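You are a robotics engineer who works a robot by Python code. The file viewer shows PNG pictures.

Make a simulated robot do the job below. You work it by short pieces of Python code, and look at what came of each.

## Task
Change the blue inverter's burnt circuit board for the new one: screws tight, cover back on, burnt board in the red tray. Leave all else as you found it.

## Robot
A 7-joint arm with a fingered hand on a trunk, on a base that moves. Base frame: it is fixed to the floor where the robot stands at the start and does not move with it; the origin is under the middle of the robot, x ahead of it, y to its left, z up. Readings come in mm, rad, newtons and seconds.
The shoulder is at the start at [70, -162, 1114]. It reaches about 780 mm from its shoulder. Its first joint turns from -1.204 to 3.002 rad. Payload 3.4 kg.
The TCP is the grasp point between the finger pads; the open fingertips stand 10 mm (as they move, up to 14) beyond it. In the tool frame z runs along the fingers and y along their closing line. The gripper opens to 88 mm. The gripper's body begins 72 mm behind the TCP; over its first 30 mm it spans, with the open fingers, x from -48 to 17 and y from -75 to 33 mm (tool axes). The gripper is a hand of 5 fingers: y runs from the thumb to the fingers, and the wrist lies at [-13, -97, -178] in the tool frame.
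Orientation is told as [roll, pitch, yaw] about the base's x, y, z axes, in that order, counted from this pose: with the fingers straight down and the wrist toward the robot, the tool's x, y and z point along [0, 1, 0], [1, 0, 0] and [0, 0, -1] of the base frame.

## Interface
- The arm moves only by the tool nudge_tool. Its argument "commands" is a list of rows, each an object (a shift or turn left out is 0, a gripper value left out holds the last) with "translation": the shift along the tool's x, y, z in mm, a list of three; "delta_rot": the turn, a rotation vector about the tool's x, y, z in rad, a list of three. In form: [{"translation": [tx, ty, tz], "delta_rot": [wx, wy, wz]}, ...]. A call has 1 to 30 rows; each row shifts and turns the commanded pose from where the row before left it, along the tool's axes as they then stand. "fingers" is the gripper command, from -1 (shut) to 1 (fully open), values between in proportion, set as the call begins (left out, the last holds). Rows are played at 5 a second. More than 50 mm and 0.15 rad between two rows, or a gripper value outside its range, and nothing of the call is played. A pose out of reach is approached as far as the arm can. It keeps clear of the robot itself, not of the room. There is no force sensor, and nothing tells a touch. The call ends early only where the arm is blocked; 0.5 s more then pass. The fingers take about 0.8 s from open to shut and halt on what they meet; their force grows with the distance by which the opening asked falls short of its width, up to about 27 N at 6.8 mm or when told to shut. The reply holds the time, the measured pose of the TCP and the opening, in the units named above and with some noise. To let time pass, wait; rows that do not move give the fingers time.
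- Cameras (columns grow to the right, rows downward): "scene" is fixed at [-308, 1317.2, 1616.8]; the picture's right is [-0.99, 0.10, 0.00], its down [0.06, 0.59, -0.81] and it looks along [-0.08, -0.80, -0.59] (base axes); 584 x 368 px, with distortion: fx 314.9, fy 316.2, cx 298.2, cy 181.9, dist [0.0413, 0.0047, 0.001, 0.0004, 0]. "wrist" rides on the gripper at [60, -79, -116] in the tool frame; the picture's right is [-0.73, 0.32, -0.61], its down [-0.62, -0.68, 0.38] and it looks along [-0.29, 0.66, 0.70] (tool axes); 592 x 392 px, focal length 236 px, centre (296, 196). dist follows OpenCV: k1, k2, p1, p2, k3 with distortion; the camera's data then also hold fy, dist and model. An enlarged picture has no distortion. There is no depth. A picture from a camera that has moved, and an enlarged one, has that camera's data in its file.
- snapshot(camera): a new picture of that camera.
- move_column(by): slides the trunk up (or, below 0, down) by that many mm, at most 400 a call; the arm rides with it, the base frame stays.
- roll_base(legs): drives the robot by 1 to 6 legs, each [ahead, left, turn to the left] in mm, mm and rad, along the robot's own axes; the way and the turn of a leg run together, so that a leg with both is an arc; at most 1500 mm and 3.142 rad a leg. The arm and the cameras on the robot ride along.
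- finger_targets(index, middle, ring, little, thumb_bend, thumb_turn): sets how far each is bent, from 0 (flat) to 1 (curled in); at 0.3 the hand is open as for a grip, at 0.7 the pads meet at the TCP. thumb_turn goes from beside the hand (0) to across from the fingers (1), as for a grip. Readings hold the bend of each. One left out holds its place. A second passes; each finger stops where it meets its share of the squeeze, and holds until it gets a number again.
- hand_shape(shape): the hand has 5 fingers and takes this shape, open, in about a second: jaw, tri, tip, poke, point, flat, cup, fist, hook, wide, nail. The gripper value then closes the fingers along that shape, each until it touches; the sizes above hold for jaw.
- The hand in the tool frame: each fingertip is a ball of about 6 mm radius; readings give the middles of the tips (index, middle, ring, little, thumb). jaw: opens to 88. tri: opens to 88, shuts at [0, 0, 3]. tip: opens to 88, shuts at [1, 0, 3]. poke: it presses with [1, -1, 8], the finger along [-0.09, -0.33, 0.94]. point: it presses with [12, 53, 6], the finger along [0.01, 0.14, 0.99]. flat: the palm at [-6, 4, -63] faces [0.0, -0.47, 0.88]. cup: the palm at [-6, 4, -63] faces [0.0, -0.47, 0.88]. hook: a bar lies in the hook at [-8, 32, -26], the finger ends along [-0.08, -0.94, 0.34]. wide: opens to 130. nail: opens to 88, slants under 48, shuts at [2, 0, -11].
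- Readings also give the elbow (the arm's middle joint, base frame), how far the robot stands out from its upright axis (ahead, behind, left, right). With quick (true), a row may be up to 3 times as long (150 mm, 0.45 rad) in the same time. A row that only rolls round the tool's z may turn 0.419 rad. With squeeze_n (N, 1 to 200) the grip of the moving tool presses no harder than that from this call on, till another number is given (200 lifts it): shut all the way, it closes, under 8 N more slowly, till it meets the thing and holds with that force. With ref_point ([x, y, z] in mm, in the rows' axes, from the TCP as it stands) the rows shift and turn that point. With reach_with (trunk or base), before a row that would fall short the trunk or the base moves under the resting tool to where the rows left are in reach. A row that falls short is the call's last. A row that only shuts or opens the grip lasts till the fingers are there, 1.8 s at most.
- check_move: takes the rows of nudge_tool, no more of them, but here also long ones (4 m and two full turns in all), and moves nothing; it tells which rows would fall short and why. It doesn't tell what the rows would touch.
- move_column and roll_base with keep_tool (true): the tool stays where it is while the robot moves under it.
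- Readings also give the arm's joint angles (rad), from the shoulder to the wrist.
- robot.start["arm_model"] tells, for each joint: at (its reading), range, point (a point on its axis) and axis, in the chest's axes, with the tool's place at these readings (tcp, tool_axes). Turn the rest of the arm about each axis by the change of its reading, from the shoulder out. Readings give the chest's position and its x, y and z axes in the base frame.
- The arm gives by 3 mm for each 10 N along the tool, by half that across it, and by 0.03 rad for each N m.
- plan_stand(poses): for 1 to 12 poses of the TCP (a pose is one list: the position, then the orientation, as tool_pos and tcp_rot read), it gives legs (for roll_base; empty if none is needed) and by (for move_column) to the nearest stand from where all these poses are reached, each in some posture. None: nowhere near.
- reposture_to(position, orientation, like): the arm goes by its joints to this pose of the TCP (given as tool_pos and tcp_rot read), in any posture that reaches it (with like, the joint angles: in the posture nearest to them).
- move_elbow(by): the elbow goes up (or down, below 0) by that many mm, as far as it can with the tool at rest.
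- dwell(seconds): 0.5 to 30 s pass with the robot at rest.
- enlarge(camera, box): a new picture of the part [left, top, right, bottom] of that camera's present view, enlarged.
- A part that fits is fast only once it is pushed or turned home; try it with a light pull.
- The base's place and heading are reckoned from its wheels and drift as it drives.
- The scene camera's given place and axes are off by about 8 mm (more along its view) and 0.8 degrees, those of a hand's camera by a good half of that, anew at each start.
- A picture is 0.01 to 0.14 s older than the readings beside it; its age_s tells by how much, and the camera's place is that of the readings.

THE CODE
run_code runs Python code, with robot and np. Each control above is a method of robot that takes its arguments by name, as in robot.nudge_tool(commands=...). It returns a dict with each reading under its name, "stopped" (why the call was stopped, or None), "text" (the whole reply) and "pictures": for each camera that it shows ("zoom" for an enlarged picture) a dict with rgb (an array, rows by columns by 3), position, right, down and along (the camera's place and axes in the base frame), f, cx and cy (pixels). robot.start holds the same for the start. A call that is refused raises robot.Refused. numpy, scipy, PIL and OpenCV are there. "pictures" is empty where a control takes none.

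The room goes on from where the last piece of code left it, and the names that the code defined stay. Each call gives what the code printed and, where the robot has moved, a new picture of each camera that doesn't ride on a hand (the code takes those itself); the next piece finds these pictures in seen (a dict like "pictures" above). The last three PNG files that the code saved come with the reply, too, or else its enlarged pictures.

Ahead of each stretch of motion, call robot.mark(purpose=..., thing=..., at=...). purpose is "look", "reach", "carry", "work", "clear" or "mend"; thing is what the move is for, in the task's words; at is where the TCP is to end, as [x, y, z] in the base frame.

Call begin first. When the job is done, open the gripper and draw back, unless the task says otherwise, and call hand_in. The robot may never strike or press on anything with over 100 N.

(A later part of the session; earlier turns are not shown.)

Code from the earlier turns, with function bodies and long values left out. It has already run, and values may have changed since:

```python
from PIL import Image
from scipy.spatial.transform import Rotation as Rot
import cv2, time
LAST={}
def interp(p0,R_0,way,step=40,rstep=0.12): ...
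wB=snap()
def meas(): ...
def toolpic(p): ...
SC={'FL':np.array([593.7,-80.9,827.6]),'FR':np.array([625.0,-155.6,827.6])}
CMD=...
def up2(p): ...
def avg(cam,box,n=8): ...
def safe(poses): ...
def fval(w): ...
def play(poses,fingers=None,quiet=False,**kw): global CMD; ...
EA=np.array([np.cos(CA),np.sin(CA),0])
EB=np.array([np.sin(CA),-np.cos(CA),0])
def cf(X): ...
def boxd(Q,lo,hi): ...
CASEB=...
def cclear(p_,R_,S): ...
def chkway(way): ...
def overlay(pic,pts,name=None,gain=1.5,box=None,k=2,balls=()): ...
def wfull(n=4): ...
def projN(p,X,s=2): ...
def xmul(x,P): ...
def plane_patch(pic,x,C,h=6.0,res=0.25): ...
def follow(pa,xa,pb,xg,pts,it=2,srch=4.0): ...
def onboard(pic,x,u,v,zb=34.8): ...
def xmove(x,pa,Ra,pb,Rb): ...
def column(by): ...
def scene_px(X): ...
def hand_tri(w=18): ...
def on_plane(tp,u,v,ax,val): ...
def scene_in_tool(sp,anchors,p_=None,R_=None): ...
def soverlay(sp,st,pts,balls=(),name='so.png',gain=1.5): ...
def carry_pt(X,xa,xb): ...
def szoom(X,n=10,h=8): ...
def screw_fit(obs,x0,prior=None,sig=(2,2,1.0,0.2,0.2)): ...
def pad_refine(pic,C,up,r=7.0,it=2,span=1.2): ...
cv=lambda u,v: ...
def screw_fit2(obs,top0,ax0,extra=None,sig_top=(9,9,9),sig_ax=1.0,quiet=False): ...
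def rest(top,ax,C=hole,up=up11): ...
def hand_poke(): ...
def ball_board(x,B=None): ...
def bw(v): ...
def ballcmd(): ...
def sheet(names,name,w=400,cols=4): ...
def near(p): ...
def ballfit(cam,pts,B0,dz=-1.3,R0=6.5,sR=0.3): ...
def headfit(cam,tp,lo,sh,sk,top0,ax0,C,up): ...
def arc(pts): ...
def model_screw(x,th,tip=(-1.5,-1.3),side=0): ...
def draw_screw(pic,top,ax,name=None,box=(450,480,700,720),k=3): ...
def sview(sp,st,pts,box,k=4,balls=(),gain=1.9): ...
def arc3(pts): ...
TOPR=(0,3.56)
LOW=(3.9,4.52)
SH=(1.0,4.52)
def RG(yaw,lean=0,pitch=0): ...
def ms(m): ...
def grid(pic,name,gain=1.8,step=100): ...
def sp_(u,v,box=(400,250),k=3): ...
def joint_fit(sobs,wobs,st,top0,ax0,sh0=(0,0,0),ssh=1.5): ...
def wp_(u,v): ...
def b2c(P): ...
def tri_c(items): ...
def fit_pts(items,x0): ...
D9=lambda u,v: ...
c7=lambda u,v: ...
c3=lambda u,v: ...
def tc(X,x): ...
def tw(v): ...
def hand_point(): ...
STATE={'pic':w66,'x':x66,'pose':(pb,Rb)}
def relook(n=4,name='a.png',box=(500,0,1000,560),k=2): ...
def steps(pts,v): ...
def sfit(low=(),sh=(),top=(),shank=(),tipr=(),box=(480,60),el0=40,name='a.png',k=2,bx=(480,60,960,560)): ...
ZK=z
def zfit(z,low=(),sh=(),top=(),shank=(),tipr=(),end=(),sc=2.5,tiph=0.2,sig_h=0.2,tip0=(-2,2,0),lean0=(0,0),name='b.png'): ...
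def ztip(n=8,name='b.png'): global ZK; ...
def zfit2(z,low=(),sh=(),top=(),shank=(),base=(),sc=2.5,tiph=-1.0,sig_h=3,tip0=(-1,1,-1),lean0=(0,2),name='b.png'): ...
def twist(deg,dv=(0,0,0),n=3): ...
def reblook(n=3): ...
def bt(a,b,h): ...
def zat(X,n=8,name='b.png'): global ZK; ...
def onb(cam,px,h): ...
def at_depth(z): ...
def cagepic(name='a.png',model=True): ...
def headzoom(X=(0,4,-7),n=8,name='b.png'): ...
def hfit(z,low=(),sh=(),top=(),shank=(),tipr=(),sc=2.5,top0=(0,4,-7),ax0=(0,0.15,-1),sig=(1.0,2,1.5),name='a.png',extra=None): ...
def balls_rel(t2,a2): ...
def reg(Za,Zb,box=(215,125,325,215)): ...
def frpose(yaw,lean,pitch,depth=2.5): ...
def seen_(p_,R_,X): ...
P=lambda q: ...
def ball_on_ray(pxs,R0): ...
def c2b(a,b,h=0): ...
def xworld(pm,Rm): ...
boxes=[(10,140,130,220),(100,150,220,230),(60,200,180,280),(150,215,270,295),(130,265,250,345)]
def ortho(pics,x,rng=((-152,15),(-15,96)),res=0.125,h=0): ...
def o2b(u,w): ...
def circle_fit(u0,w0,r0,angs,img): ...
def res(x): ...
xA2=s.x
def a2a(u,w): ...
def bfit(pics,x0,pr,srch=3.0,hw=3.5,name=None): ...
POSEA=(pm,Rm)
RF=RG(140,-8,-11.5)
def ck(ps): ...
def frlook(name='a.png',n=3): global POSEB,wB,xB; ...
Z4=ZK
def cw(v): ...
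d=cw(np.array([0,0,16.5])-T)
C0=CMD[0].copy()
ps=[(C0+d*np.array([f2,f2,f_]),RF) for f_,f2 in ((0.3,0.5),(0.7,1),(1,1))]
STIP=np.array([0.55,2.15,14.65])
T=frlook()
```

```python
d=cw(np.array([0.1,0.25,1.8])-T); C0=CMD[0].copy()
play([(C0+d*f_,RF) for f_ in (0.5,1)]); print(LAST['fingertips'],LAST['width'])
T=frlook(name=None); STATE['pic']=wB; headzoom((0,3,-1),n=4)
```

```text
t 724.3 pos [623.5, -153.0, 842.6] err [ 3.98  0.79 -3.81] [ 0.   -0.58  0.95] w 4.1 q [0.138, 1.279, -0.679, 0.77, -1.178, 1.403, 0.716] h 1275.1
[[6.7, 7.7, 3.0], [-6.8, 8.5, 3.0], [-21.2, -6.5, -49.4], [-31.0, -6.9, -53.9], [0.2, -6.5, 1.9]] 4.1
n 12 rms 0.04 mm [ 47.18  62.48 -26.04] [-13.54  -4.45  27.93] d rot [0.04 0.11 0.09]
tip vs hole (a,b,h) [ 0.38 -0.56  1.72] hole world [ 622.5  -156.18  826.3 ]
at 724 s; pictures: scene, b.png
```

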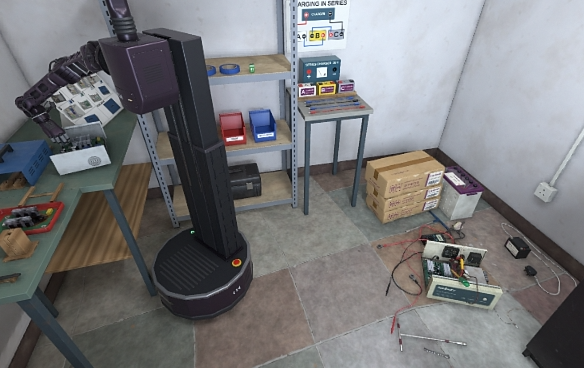

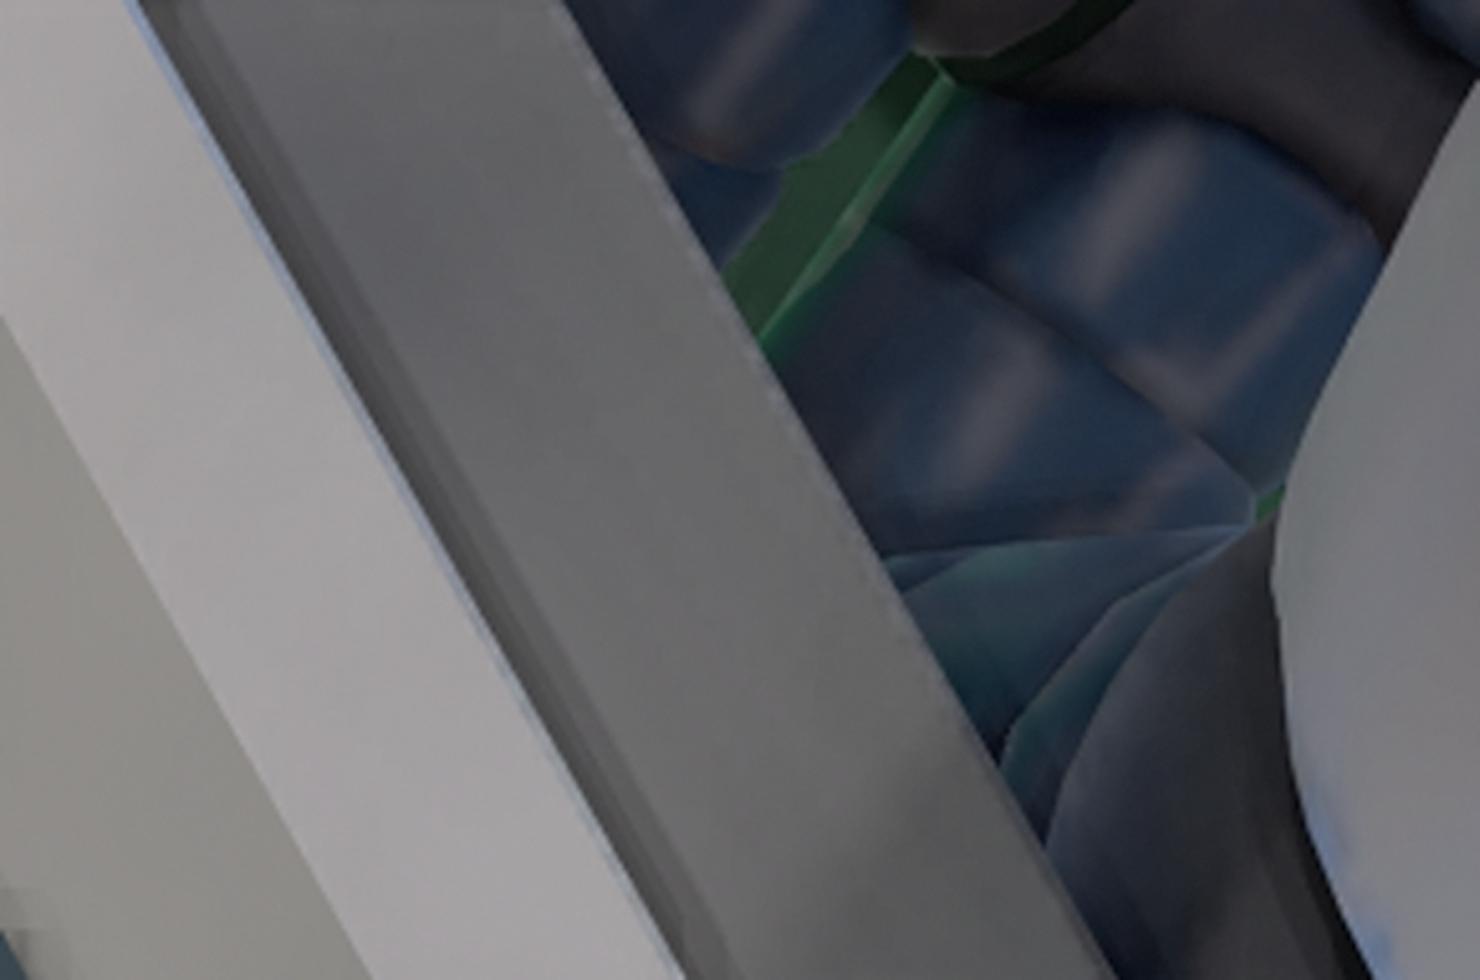

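```python
k_=avg('wrist',[270,200,450,320],4); grid(k_,'a.png',1.8)
pm,Rm=POSEB; H_=hand_tri(4); W=cf(pm+H_[:,:3]@Rm.T); dd=boxd(W,*CASEB['panel'])-H_[:,3]
for i in np.argsort(dd)[:6]: print(H_[i],W[i],dd[i].round(1))
sp=szoom(pm+np.array([0,0,25]),8,14); grid(sp,'b.png',1.9)
```

```text
[  0.   -18.36 -43.    10.  ] [ 10.45  84.57 888.08] 4.9
[  0.   -13.08 -17.     8.  ] [  7.47  86.41 861.78] 5.1
[  0.   -14.4  -23.5    8.25] [  8.21  85.95 868.36] 5.3
[  0.   -15.72 -30.     8.5 ] [  8.96  85.49 874.93] 5.5
[  0.   -13.08 -17.     7.5 ] [  7.47  86.41 861.78] 5.6
[  0.   -19.27 -51.75  11.  ] [ 11.04  83.21 896.75] 5.7
at 724 s; pictures: a.png, b.png
```

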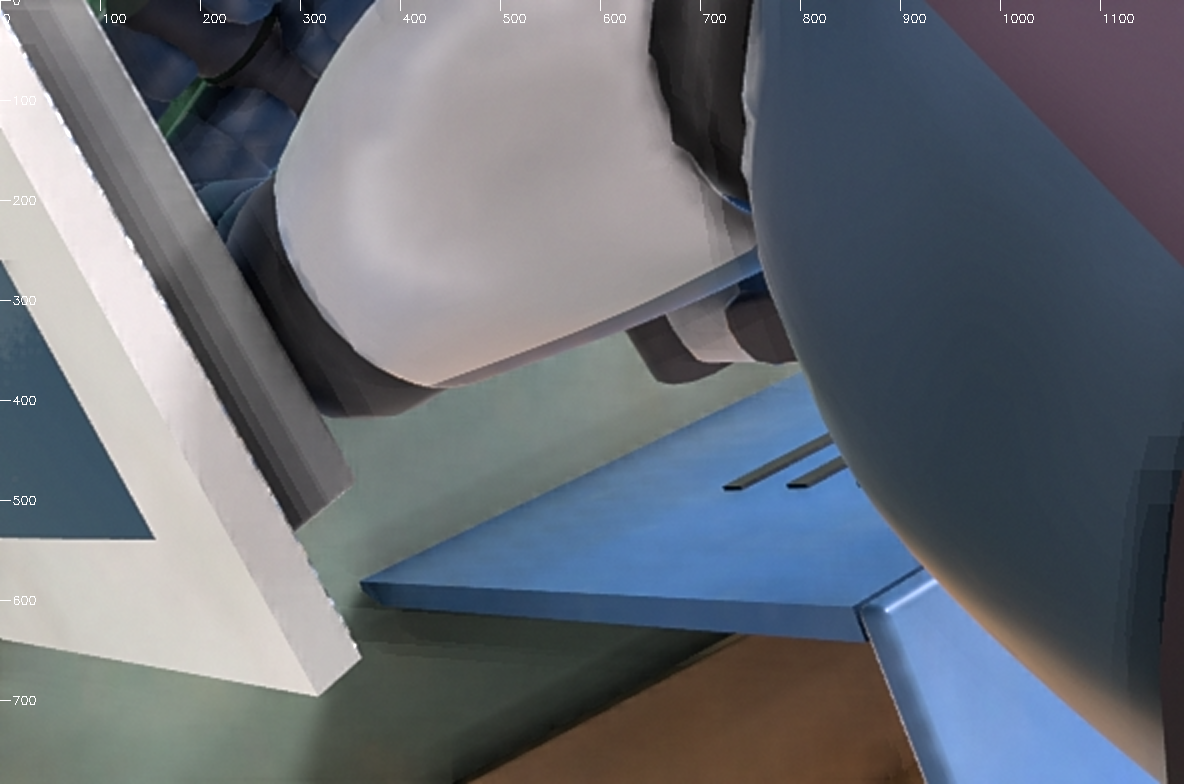

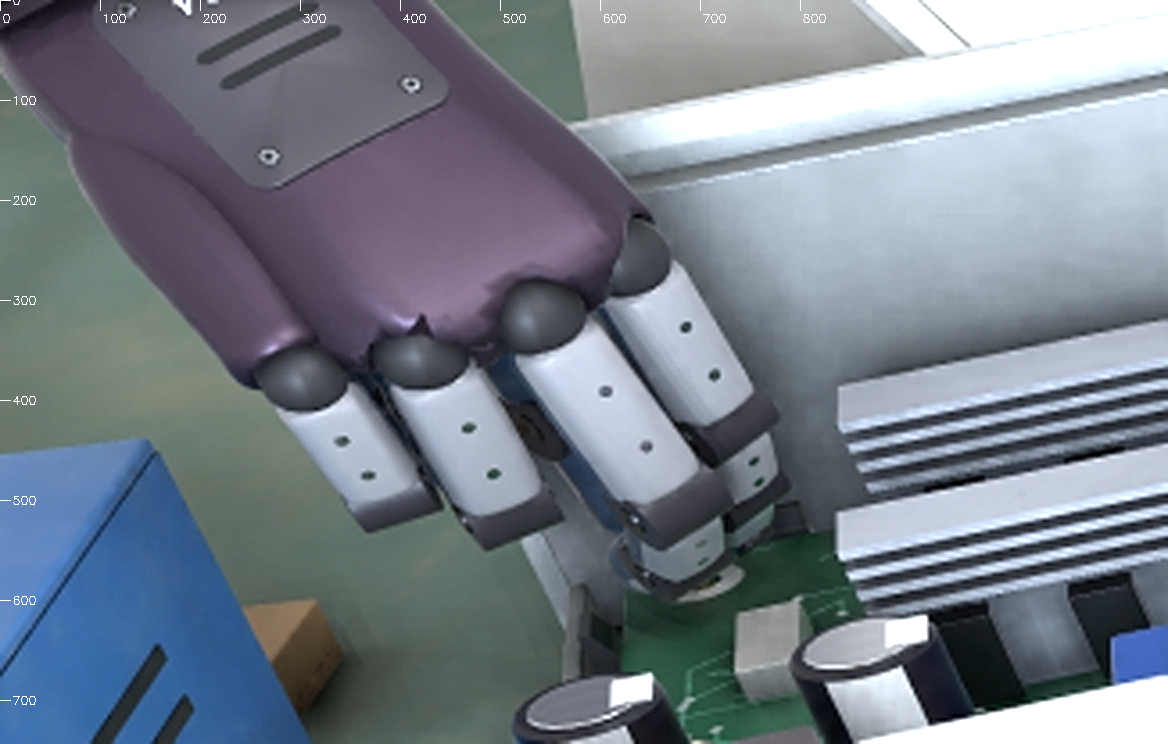

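```python
def tilt_about(pt,rv_deg,dv=(0,0,0),n=2):
    p0,R0=CMD[0].copy(),CMD[1].copy(); B=p0+R0@np.array(pt,float); out=[]
    for i in range(1,n+1):
        R_=Rot.from_rotvec(np.radians(rv_deg)*i/n).as_matrix()@R0; out.append((B+cw(np.array(dv,float))*i/n-R_@np.array(pt,float),R_))
    return out
ax=np.cross([0,0,-1.],cw([0,1,0]))   # turns the lower end toward +b
ps=tilt_about((0,-19,-44),ax*0.9,dv=(-0.2,0,-0.8))
print('tip shift',cf(ps[-1][0]+ps[-1][1]@STIP)-cf(CMD[0]+CMD[1]@STIP))
safe(ps); play(ps); print(LAST['fingertips'],LAST['width'])
STIP=np.array([0.65,2.35,14.6]); T=frlook(name=None); STATE['pic']=wB; headzoom((0,3,-1),n=4)
```

```text
tip shift [-0.2   0.96 -0.85]
t 725.0 pos [623.2, -153.1, 841.6] err [ 3.58  1.44 -3.93] [ 0.11 -0.68  1.02] w 3.4 q [0.18, 1.3, -0.782, 0.789, -1.131, 1.365, 0.721] h 1274.1
[[6.7, 7.7, 3.0], [-6.8, 8.5, 3.0], [-21.5, -5.1, -47.4], [-31.0, -6.8, -53.1], [-0.2, -7.7, 2.8]] 3.4
n 14 rms 0.05 mm [ 46.69  62.91 -27.9 ] [-14.42  -4.48  27.93] d rot [0.01 0.14 0.08]
tip vs hole (a,b,h) [0.07 0.8  0.92] hole world [ 621.85 -155.04  826.15]
at 725 s; pictures: scene, b.png
```

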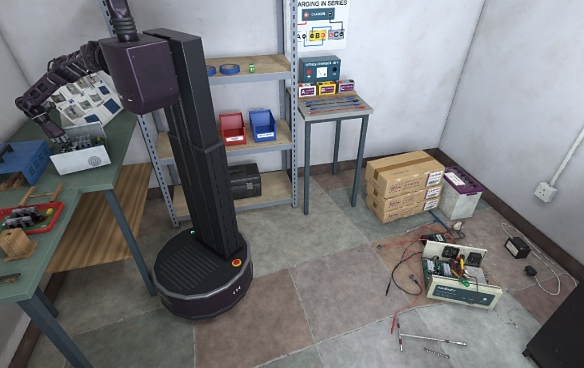

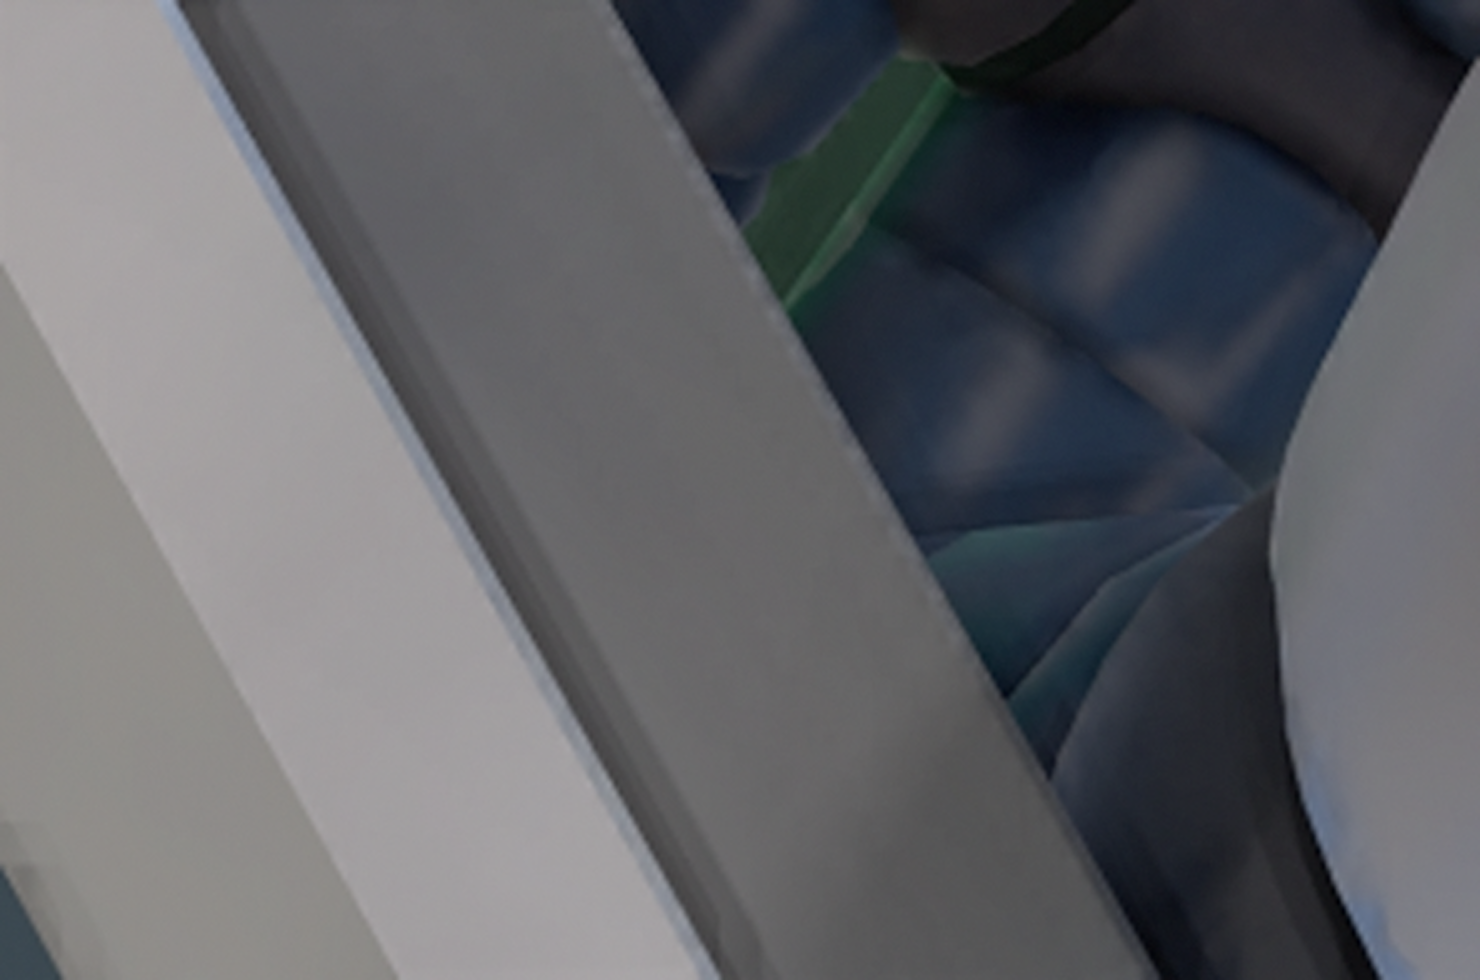

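```python
d=cw(np.array([0,-0.2,-3.6])); C0=CMD[0].copy(); RF2=CMD[1].copy()
ps=[(C0+d*f_,RF2) for f_ in (0.25,0.5,0.75,1)]; safe(ps); play(ps); print(LAST['fingertips'],LAST['width'])
T=frlook(name=None); STATE['pic']=wB; headzoom((0,3,-1),n=4)
pm,Rm=POSEB; sp=szoom(np.r_[SC['FR2'][:2],832],12,6); grid(sp,'a.png',2.0)
```

```text
t 726.1 pos [623.5, -153.0, 840.6] err [ 3.96  1.36 -1.33] [ 0.03 -0.69  1.12] w 3.3 q [0.185, 1.29, -0.784, 0.775, -1.138, 1.367, 0.714] h 1274.1
[[6.7, 7.7, 3.0], [-6.8, 8.5, 3.0], [-21.5, -5.1, -47.4], [-29.7, -6.9, -53.5], [-0.2, -7.7, 2.8]] 3.3
n 12 rms 0.04 mm [ 47.1   62.18 -30.46] [-14.5   -4.51  28.03] d rot [0.01 0.14 0.08]
tip vs hole (a,b,h) [ 0.11  0.58 -1.74] hole world [ 622.21 -155.17  827.81]
at 726 s; pictures: scene, b.png, a.png
```

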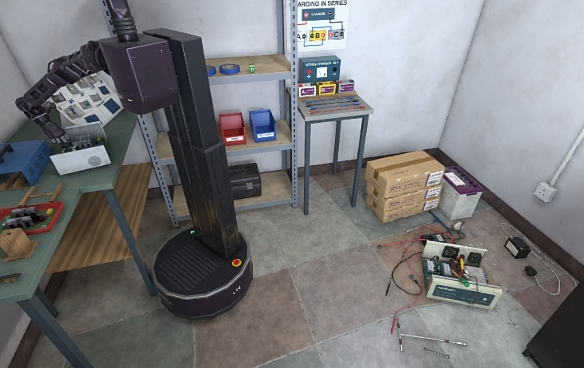

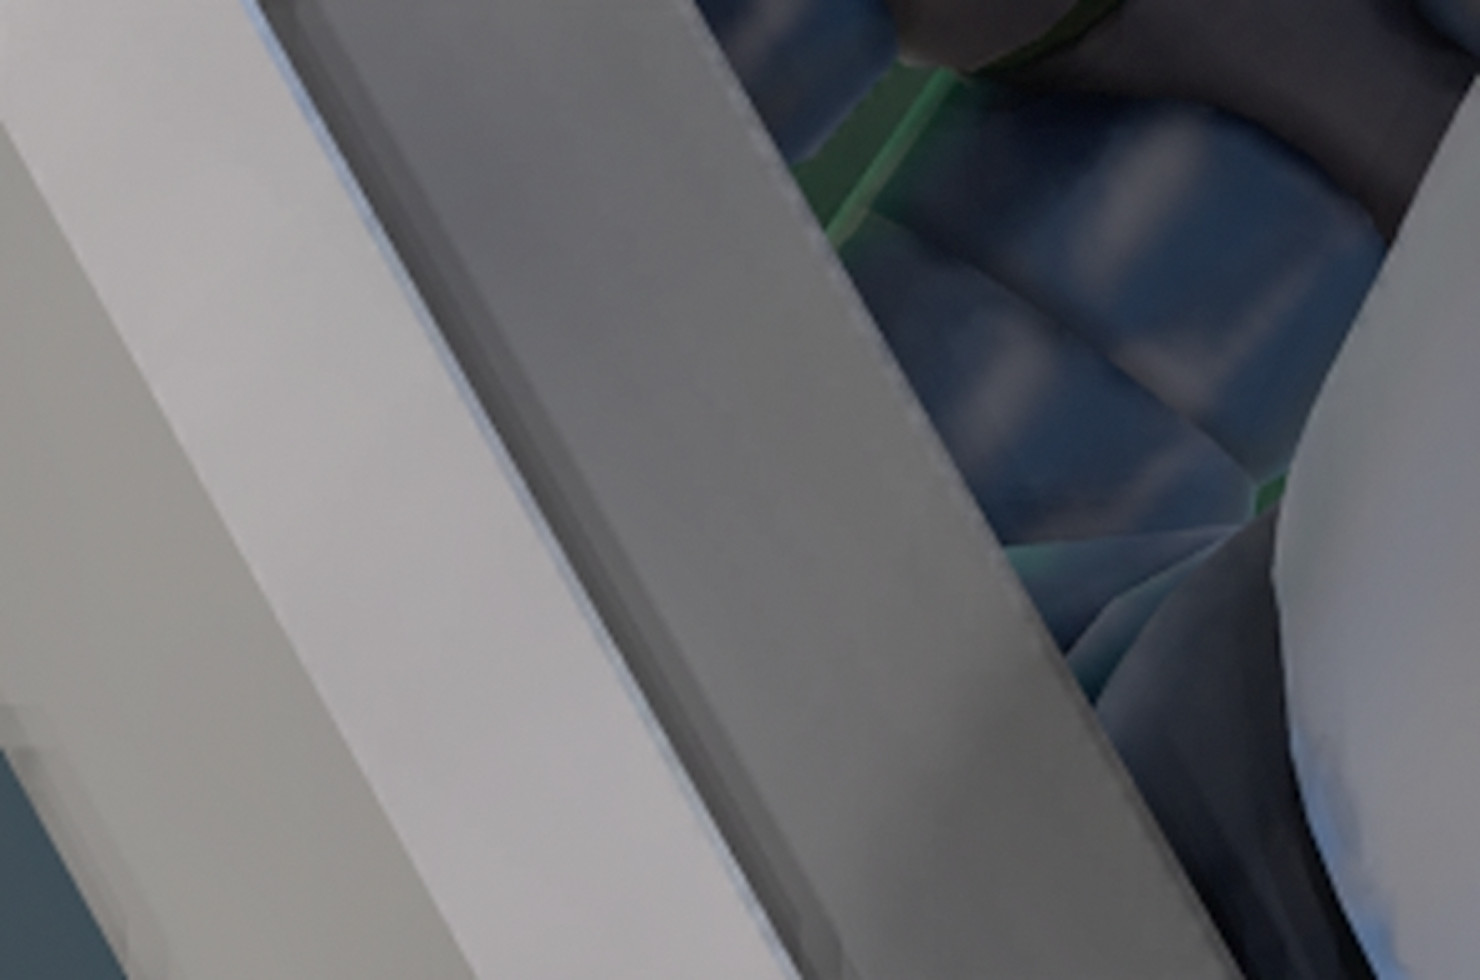

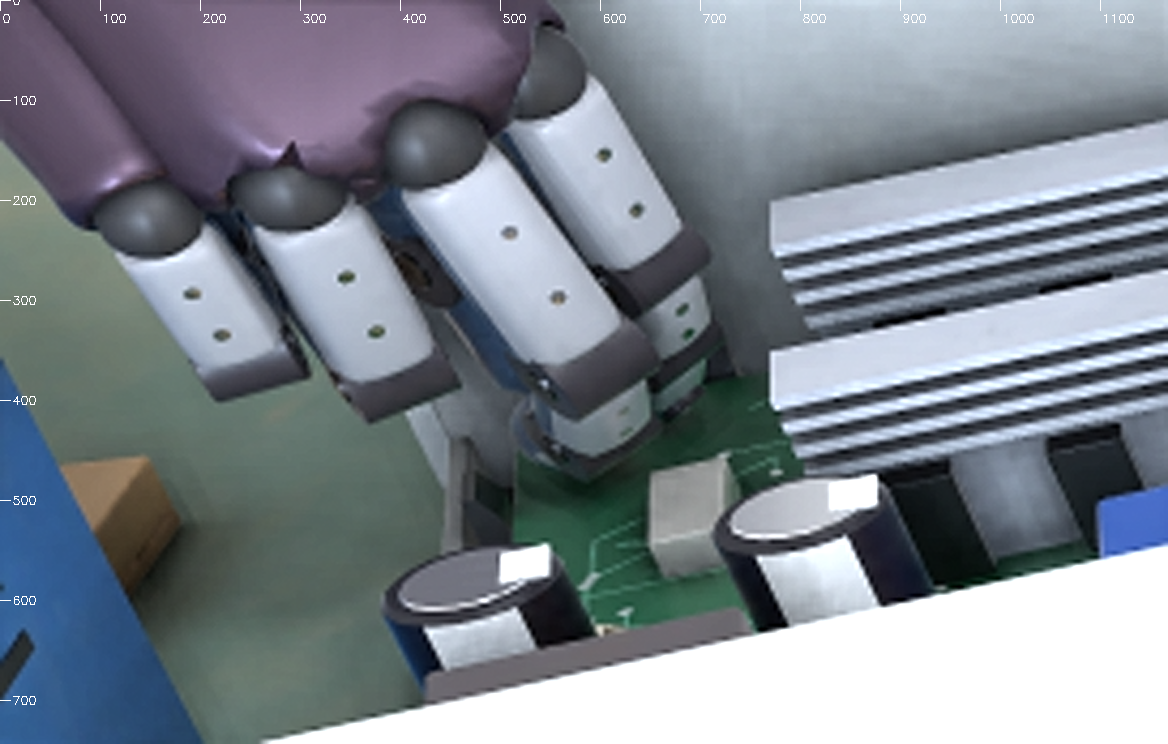

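```python
robot.mark(purpose='clear',thing='screw',at=[620,-148,900])
ps=tilt_about((1.5,2,1),ax*1.2,dv=(0,-0.8,0.3),n=2)
play(ps+[ps[-1]],fingers=fval(9.0)); print(LAST['fingertips'],LAST['width'])
T=frlook(name=None); STATE['pic']=wB; headzoom((0,3,-1),n=4)
sp=szoom(np.r_[SC['FR2'][:2],832],12,6); grid(sp,'a.png',2.0)
```

```text
t 727.2 pos [623.2, -153.2, 837.4] err [ 3.98  0.4  -4.84] [ 0.43 -0.39  1.02] w 8.5 q [0.178, 1.299, -0.787, 0.803, -1.141, 1.349, 0.742] h 1274.0
[[7.2, 11.7, 2.4], [-6.7, 10.0, 2.2], [-21.5, -5.1, -47.4], [-29.7, -6.9, -53.5], [-0.2, -9.0, 1.8]] 8.5
n 13 rms 0.04 mm [ 47.81  60.62 -31.27] [-15.19  -4.83  27.83] d rot [-0.01  0.12 -0.01]
tip vs hole (a,b,h) [-0.23 -0.14 -2.57] hole world [ 622.54 -156.08  825.47]
at 727 s; pictures: scene, b.png, a.png
```

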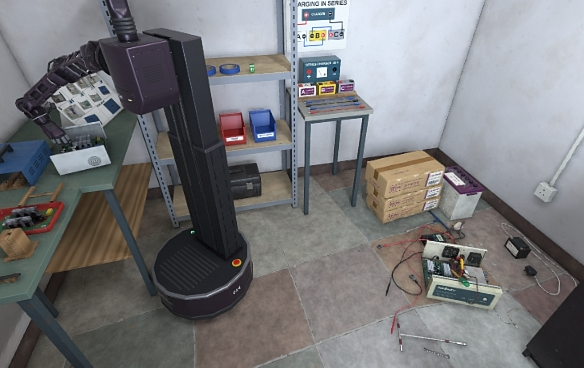

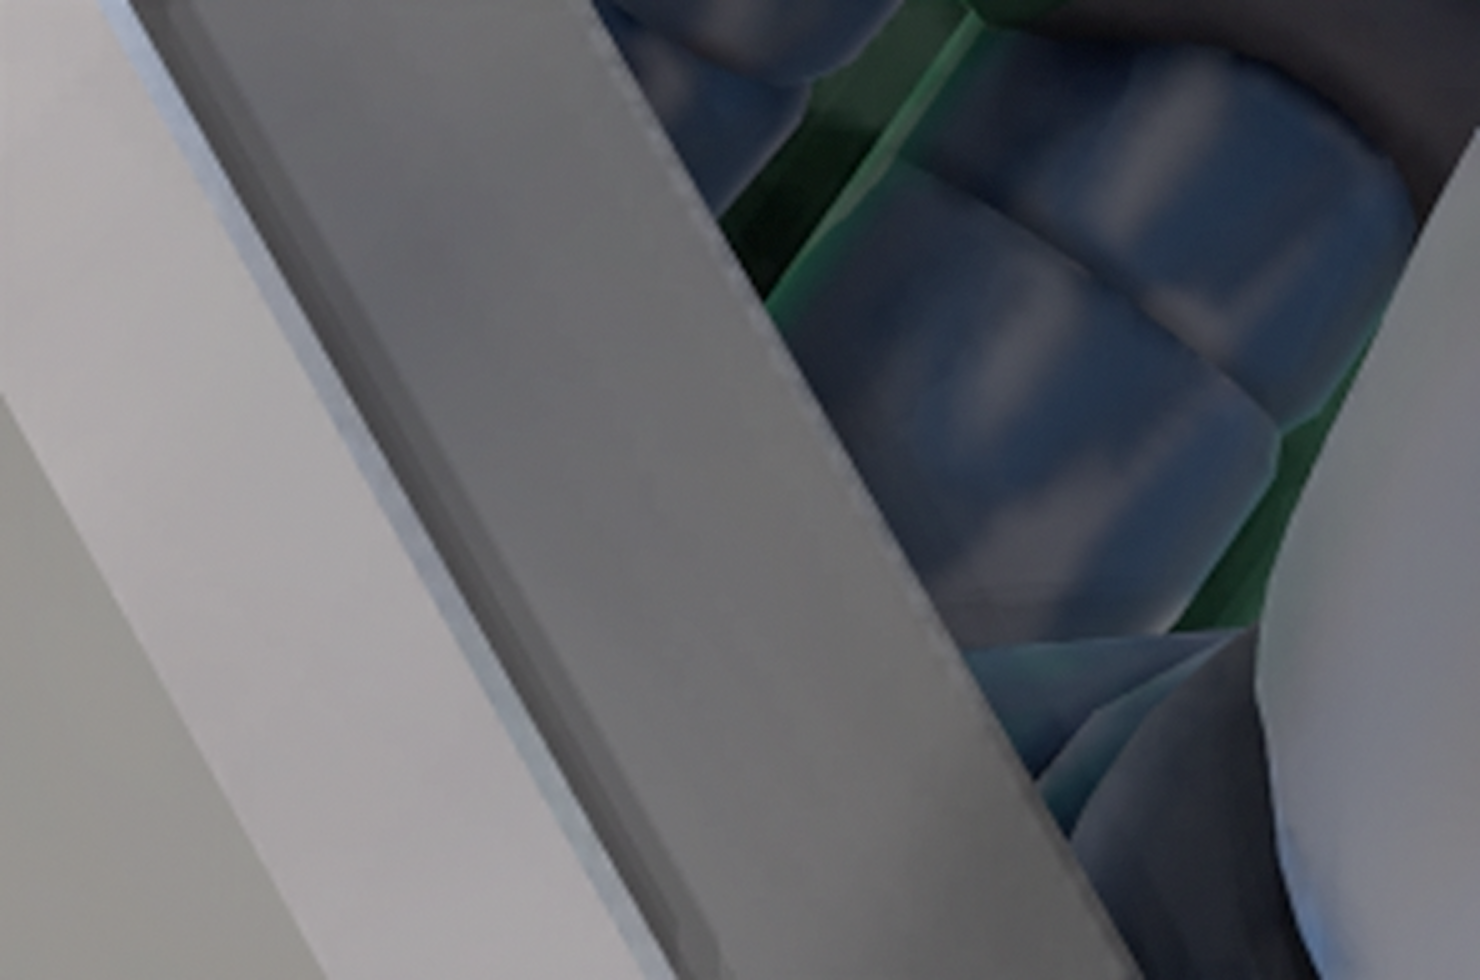

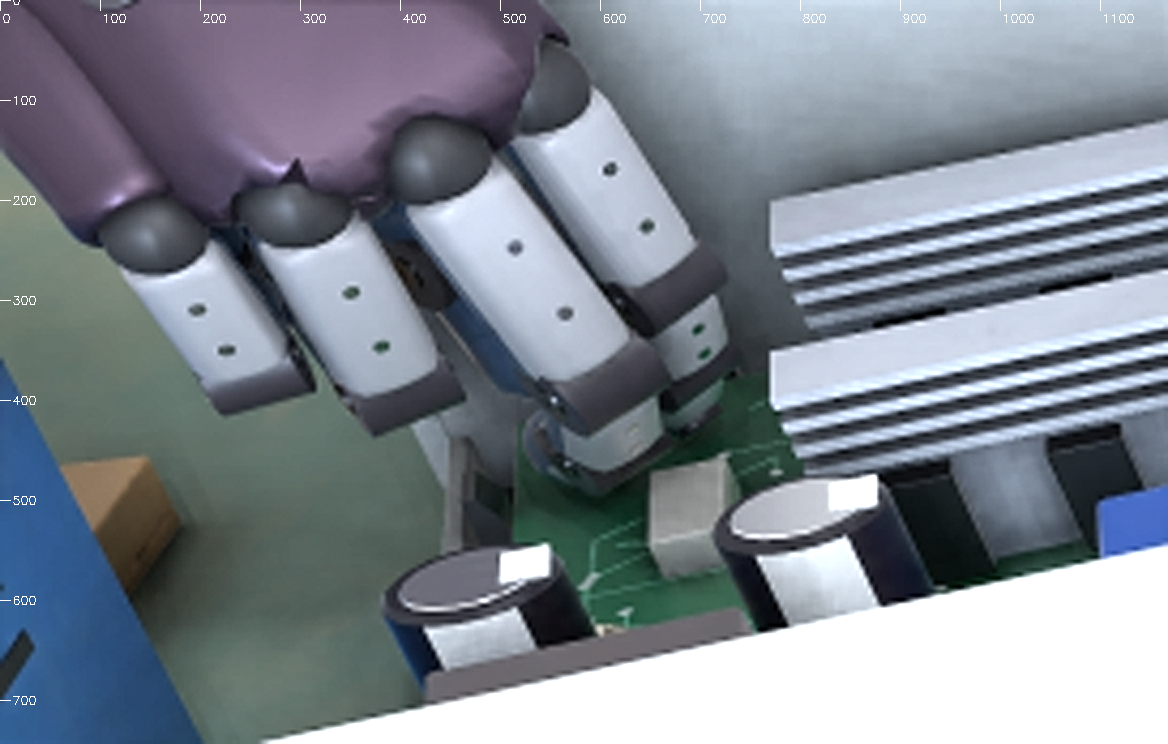

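```python
d=cw(np.array([0,-0.5,5.0])); C0=CMD[0].copy(); RF2=CMD[1].copy()
ps=[(C0+d*f_,RF2) for f_ in (0.33,0.66,1)]; safe(ps); play(ps); print(LAST['fingertips'],LAST['width'])
T=frlook(name=None); STATE['pic']=wB; headzoom((0,3,-1),n=4)
sp=szoom(np.r_[SC['FR2'][:2],832],16,6)
im=np.clip(up2(sp)*2.3,0,255).astype(np.uint8)[330:560,470:800]; Image.fromarray(cv2.resize(im,None,fx=4,fy=4,interpolation=cv2.INTER_CUBIC)).save('a.png')
```

```text
t 728.4 pos [622.1, -151.4, 843.4] err [ 3.07  1.73 -3.84] [ 0.34 -0.32  1.  ] w 9.3 q [0.164, 1.319, -0.785, 0.836, -1.131, 1.342, 0.757] h 1273.7
[[7.2, 11.7, 2.4], [-7.2, 9.9, 3.4], [-21.5, -5.1, -47.4], [-29.7, -6.9, -53.5], [-1.3, -11.6, 3.3]] 9.3
n 15 rms 0.04 mm [ 47.49  61.42 -26.55] [-15.21  -4.89  27.87] d rot [0.   0.17 0.04]
tip vs hole (a,b,h) [-0.06 -0.61  2.14] hole world [ 621.45 -154.81  826.77]
at 728 s; pictures: scene, b.png, a.png
```

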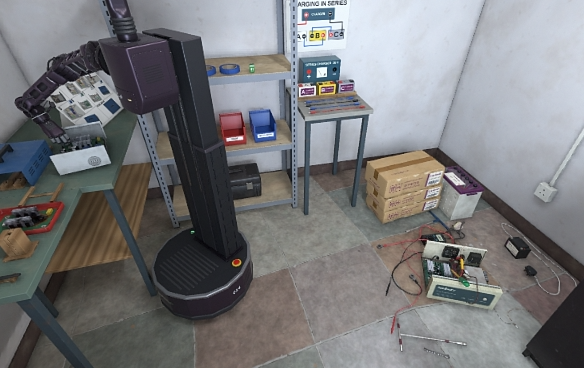

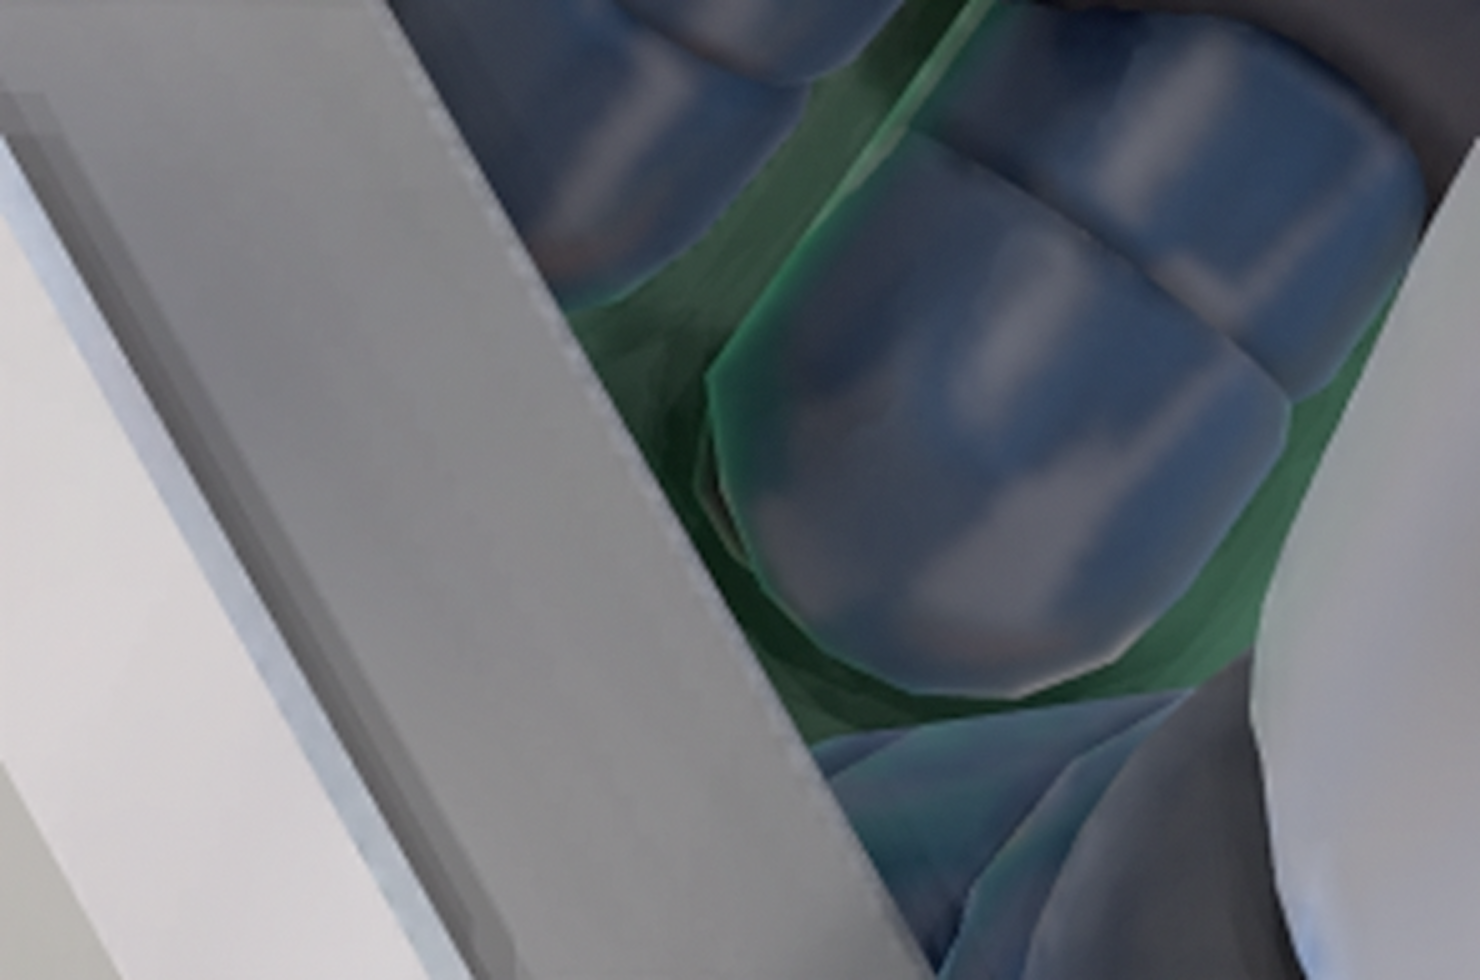

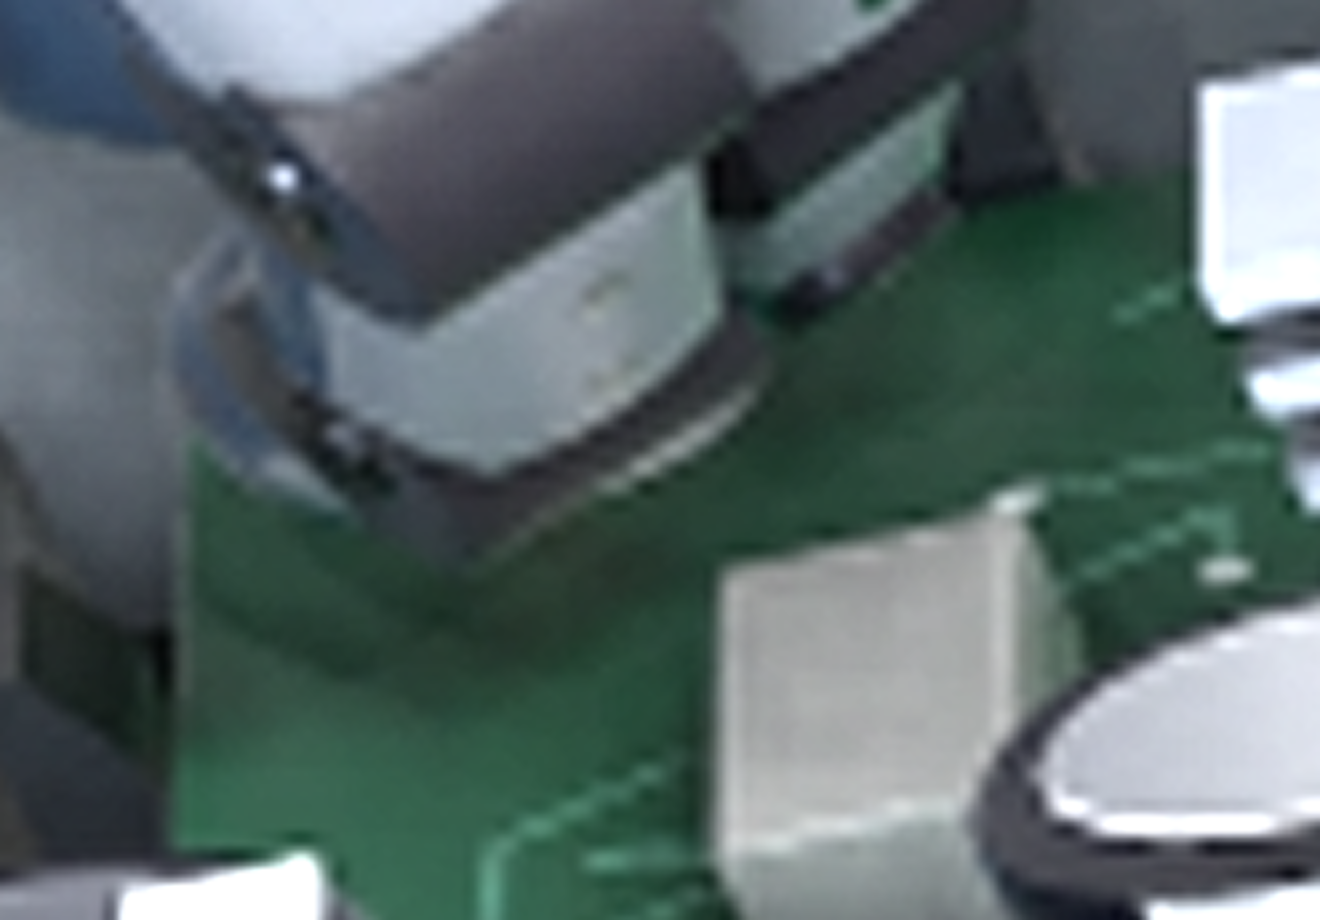

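```python
C0=CMD[0].copy(); RF2=CMD[1].copy()
ps=[(C0+cw([0,b_,z_]),RF2) for b_,z_ in ((-0.7,5),(-2,14),(-4,30),(-6,50),(-9,70))]
ps+=interp(*ps[-1],[(np.array([598,-92,953.]),RG(117,-3,-4))],step=25,rstep=0.1)
print([cclear(p_+[3,1,-4],R_,hand_tri(9))[0] for p_,R_ in ps]); safe(ps); play(ps)
pm,Rm=meas(); wB=wfull(3); pr=xmove(xA2,*POSEA,pm,Rm); STATE['pic']=wB
pics=[wB]+[avg('wrist',list(b),3) for b in boxes]; xB=bfit(pics,pr,pr,srch=4,name='a.png'); STATE['x']=xB
zat(bt(0,81.7,4),8)
```

```text
[(6.0, 'panel'), (7.3, 'panel'), (9.3, 'panel'), (11.3, 'panel'), (22.5, 'panel'), (35.1, 'panel'), (47.8, 'panel'), (60.6, 'panel'), (66.4, 'sheet'), (64.3, 'sheet')]
t 730.7 pos [599.4, -93.0, 949.8] err [ 1.4 -1.  -3.2] [ 0.37 -0.48  0.62] w 11.1 q [0.045, 1.775, -0.983, 1.349, -0.372, 1.063, 0.922] h 1273.7
n 40 rms 0.02 mm [ 69.88 -13.5   94.39] [-4.04 -2.23  4.74] d rot [-0.04  0.03  0.03]
at 731 s; pictures: scene, a.png, b.png
```

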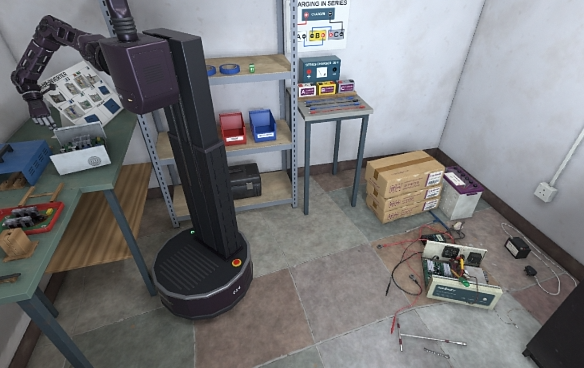

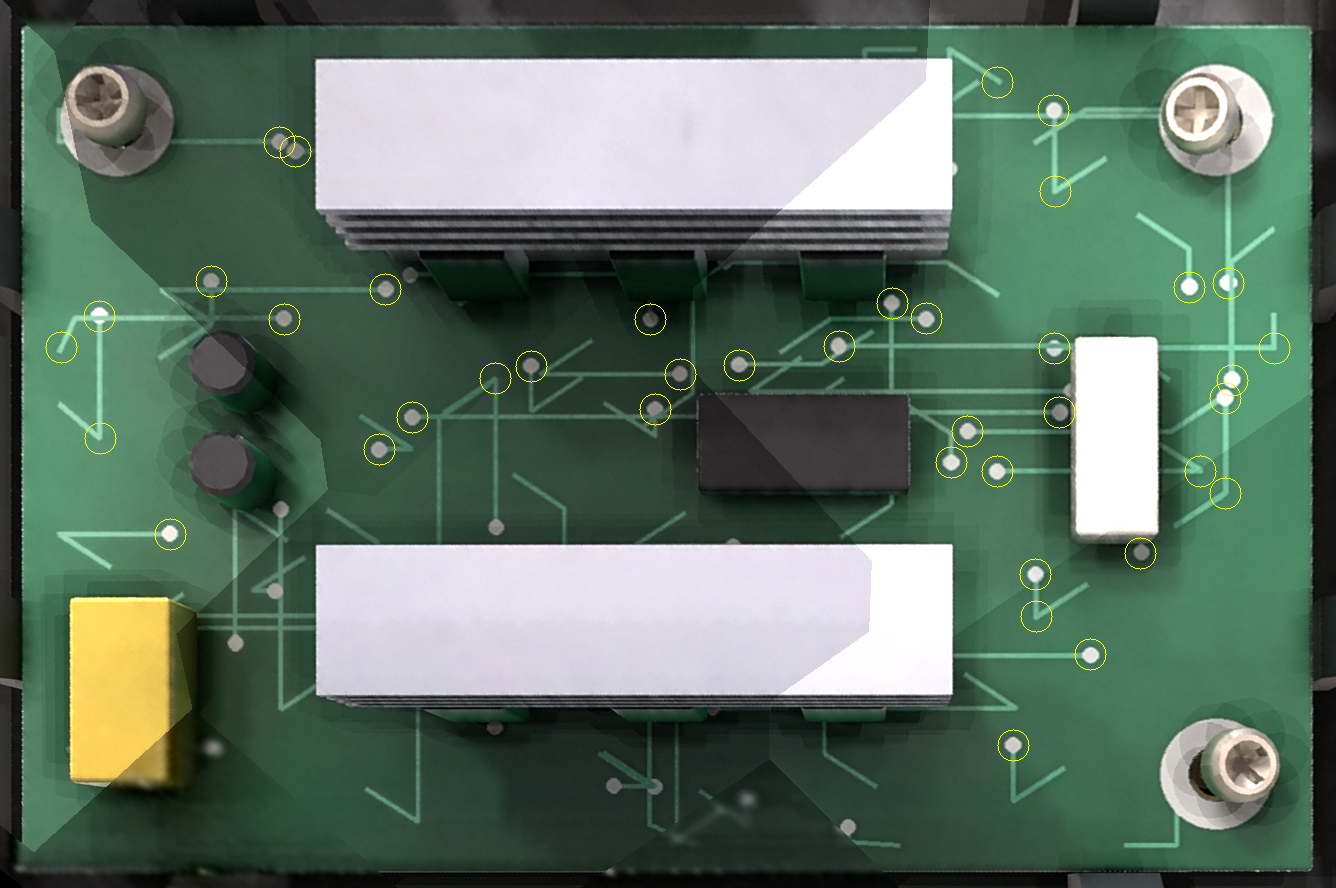

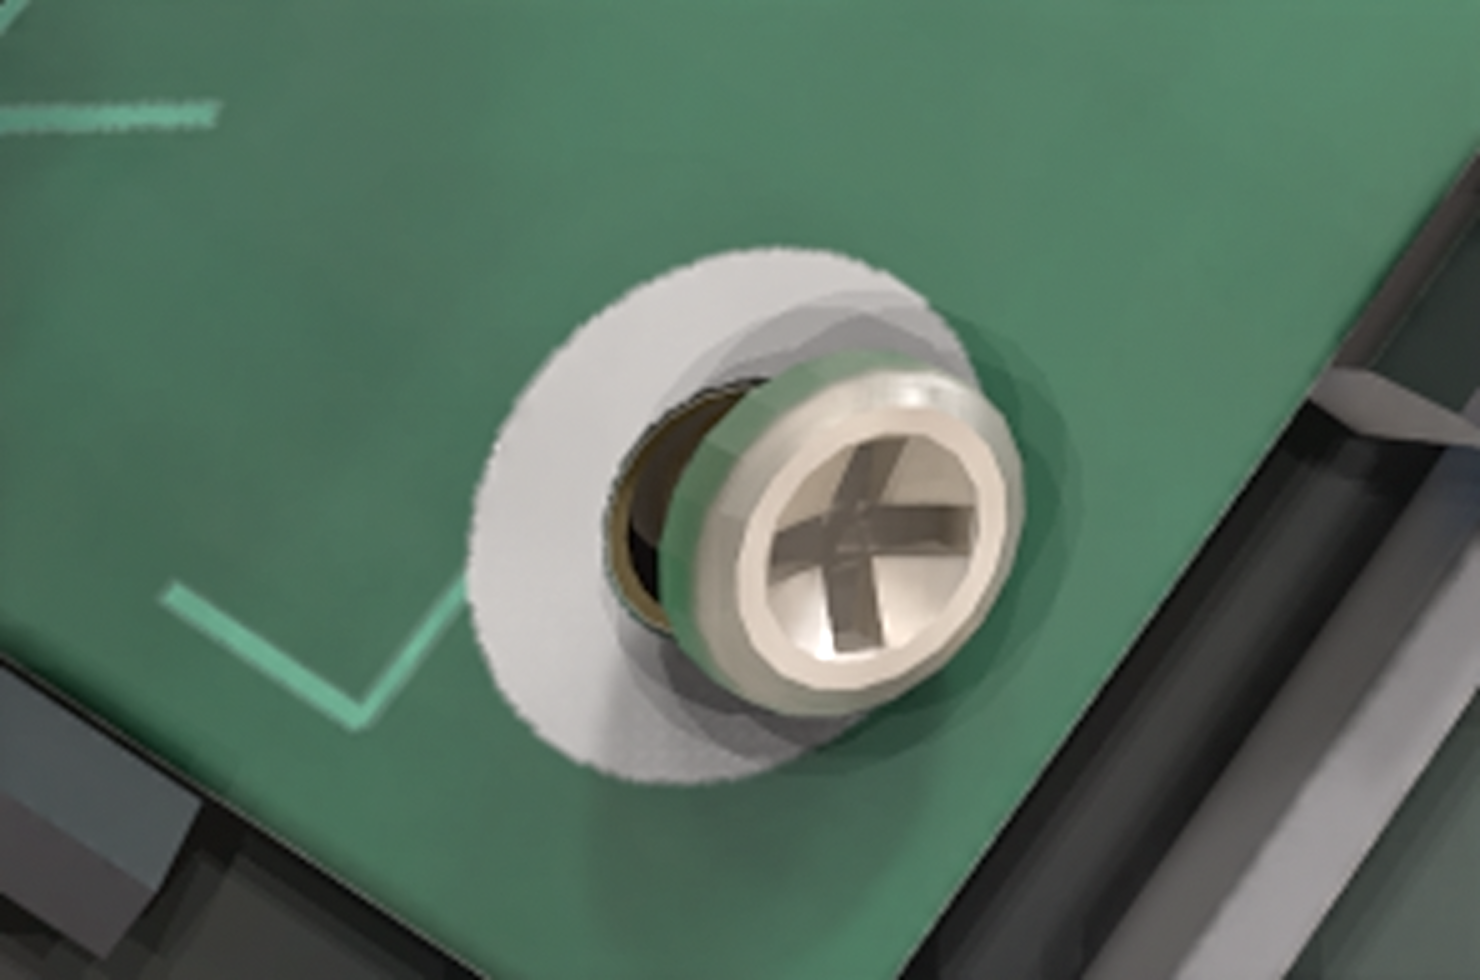

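```python
def binfit(z,hole,low=(),sh=(),top=(),sc=2.5,name=None):
    x=STATE['x']; cam=toolpic(z); P=lambda q:((q[0]+0.5)/sc*2-0.5,(q[1]+0.5)/sc*2-0.5)
    obs=[(cam,LOW,P(q),4) for q in low]+[(cam,SH,P(q),5) for q in sh]+[(cam,TOPR,P(q),3) for q in top]
    for h in (6,7,8,9):
        t,a=screw_fit2(obs,bt(*hole,h),bt(0,0,1)-bt(0,0,0),extra=lambda t,a:[(tc(t,x)[2]-h)/0.03],quiet=True)
        T=tc(t,x)-[*hole,0]; Tp=tc(t-a*15.78,x)-[*hole,0]; d=(T-Tp)/15.78
        print(h,'top',T,'tip',Tp,'at -1.6:',(T-d*(T[2]+1.6)/d[2])[:2],'lean a %.1f b %.1f'%(np.degrees(np.arcsin(d[0])),np.degrees(np.arcsin(d[1]))))
binfit(ZK,(0,81.7),low=[(860,350),(800,362),(740,405),(690,465),(662,540),(662,610),(685,665)],sh=[(900,363),(840,378),(770,432),(715,505),(695,580),(710,660),(770,705),(830,716),(900,693),(975,622),(1020,530),(1020,460),(985,395)],top=[(900,405),(840,420),(785,465),(745,530),(738,600),(765,660),(825,690),(890,675),(955,625),(1000,550),(1003,480),(965,425)])
ZFR=ZK
zat(bt(0,0,4),8,'a.png'); ZFL=ZK
zat(bt(-137.45,0,4),8,'b.png'); ZNL=ZK
sp=szoom(np.r_[SC['FR2'][:2],830],16,5)
im=np.clip(up2(sp)*2.0,0,255).astype(np.uint8)[260:560,420:800]; Image.fromarray(cv2.resize(im,None,fx=3,fy=3,interpolation=cv2.INTER_CUBIC)).save('c.png')
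```

```text
6 top [ 2.87 -0.82  6.  ] tip [-0.08 -0.95 -9.5 ] at -1.6: [ 1.43 -0.88] lean a 10.8 b 0.5
7 top [ 2.7  -0.75  7.  ] tip [-0.29 -0.89 -8.49] at -1.6: [ 1.04 -0.83] lean a 10.9 b 0.5
8 top [ 2.53 -0.69  8.  ] tip [-0.5  -0.83 -7.48] at -1.6: [ 0.65 -0.78] lean a 11.1 b 0.5
9 top [ 2.36 -0.63  9.  ] tip [-0.72 -0.77 -6.48] at -1.6: [ 0.25 -0.73] lean a 11.3 b 0.5
at 731 s; pictures: a.png, b.png, c.png
```

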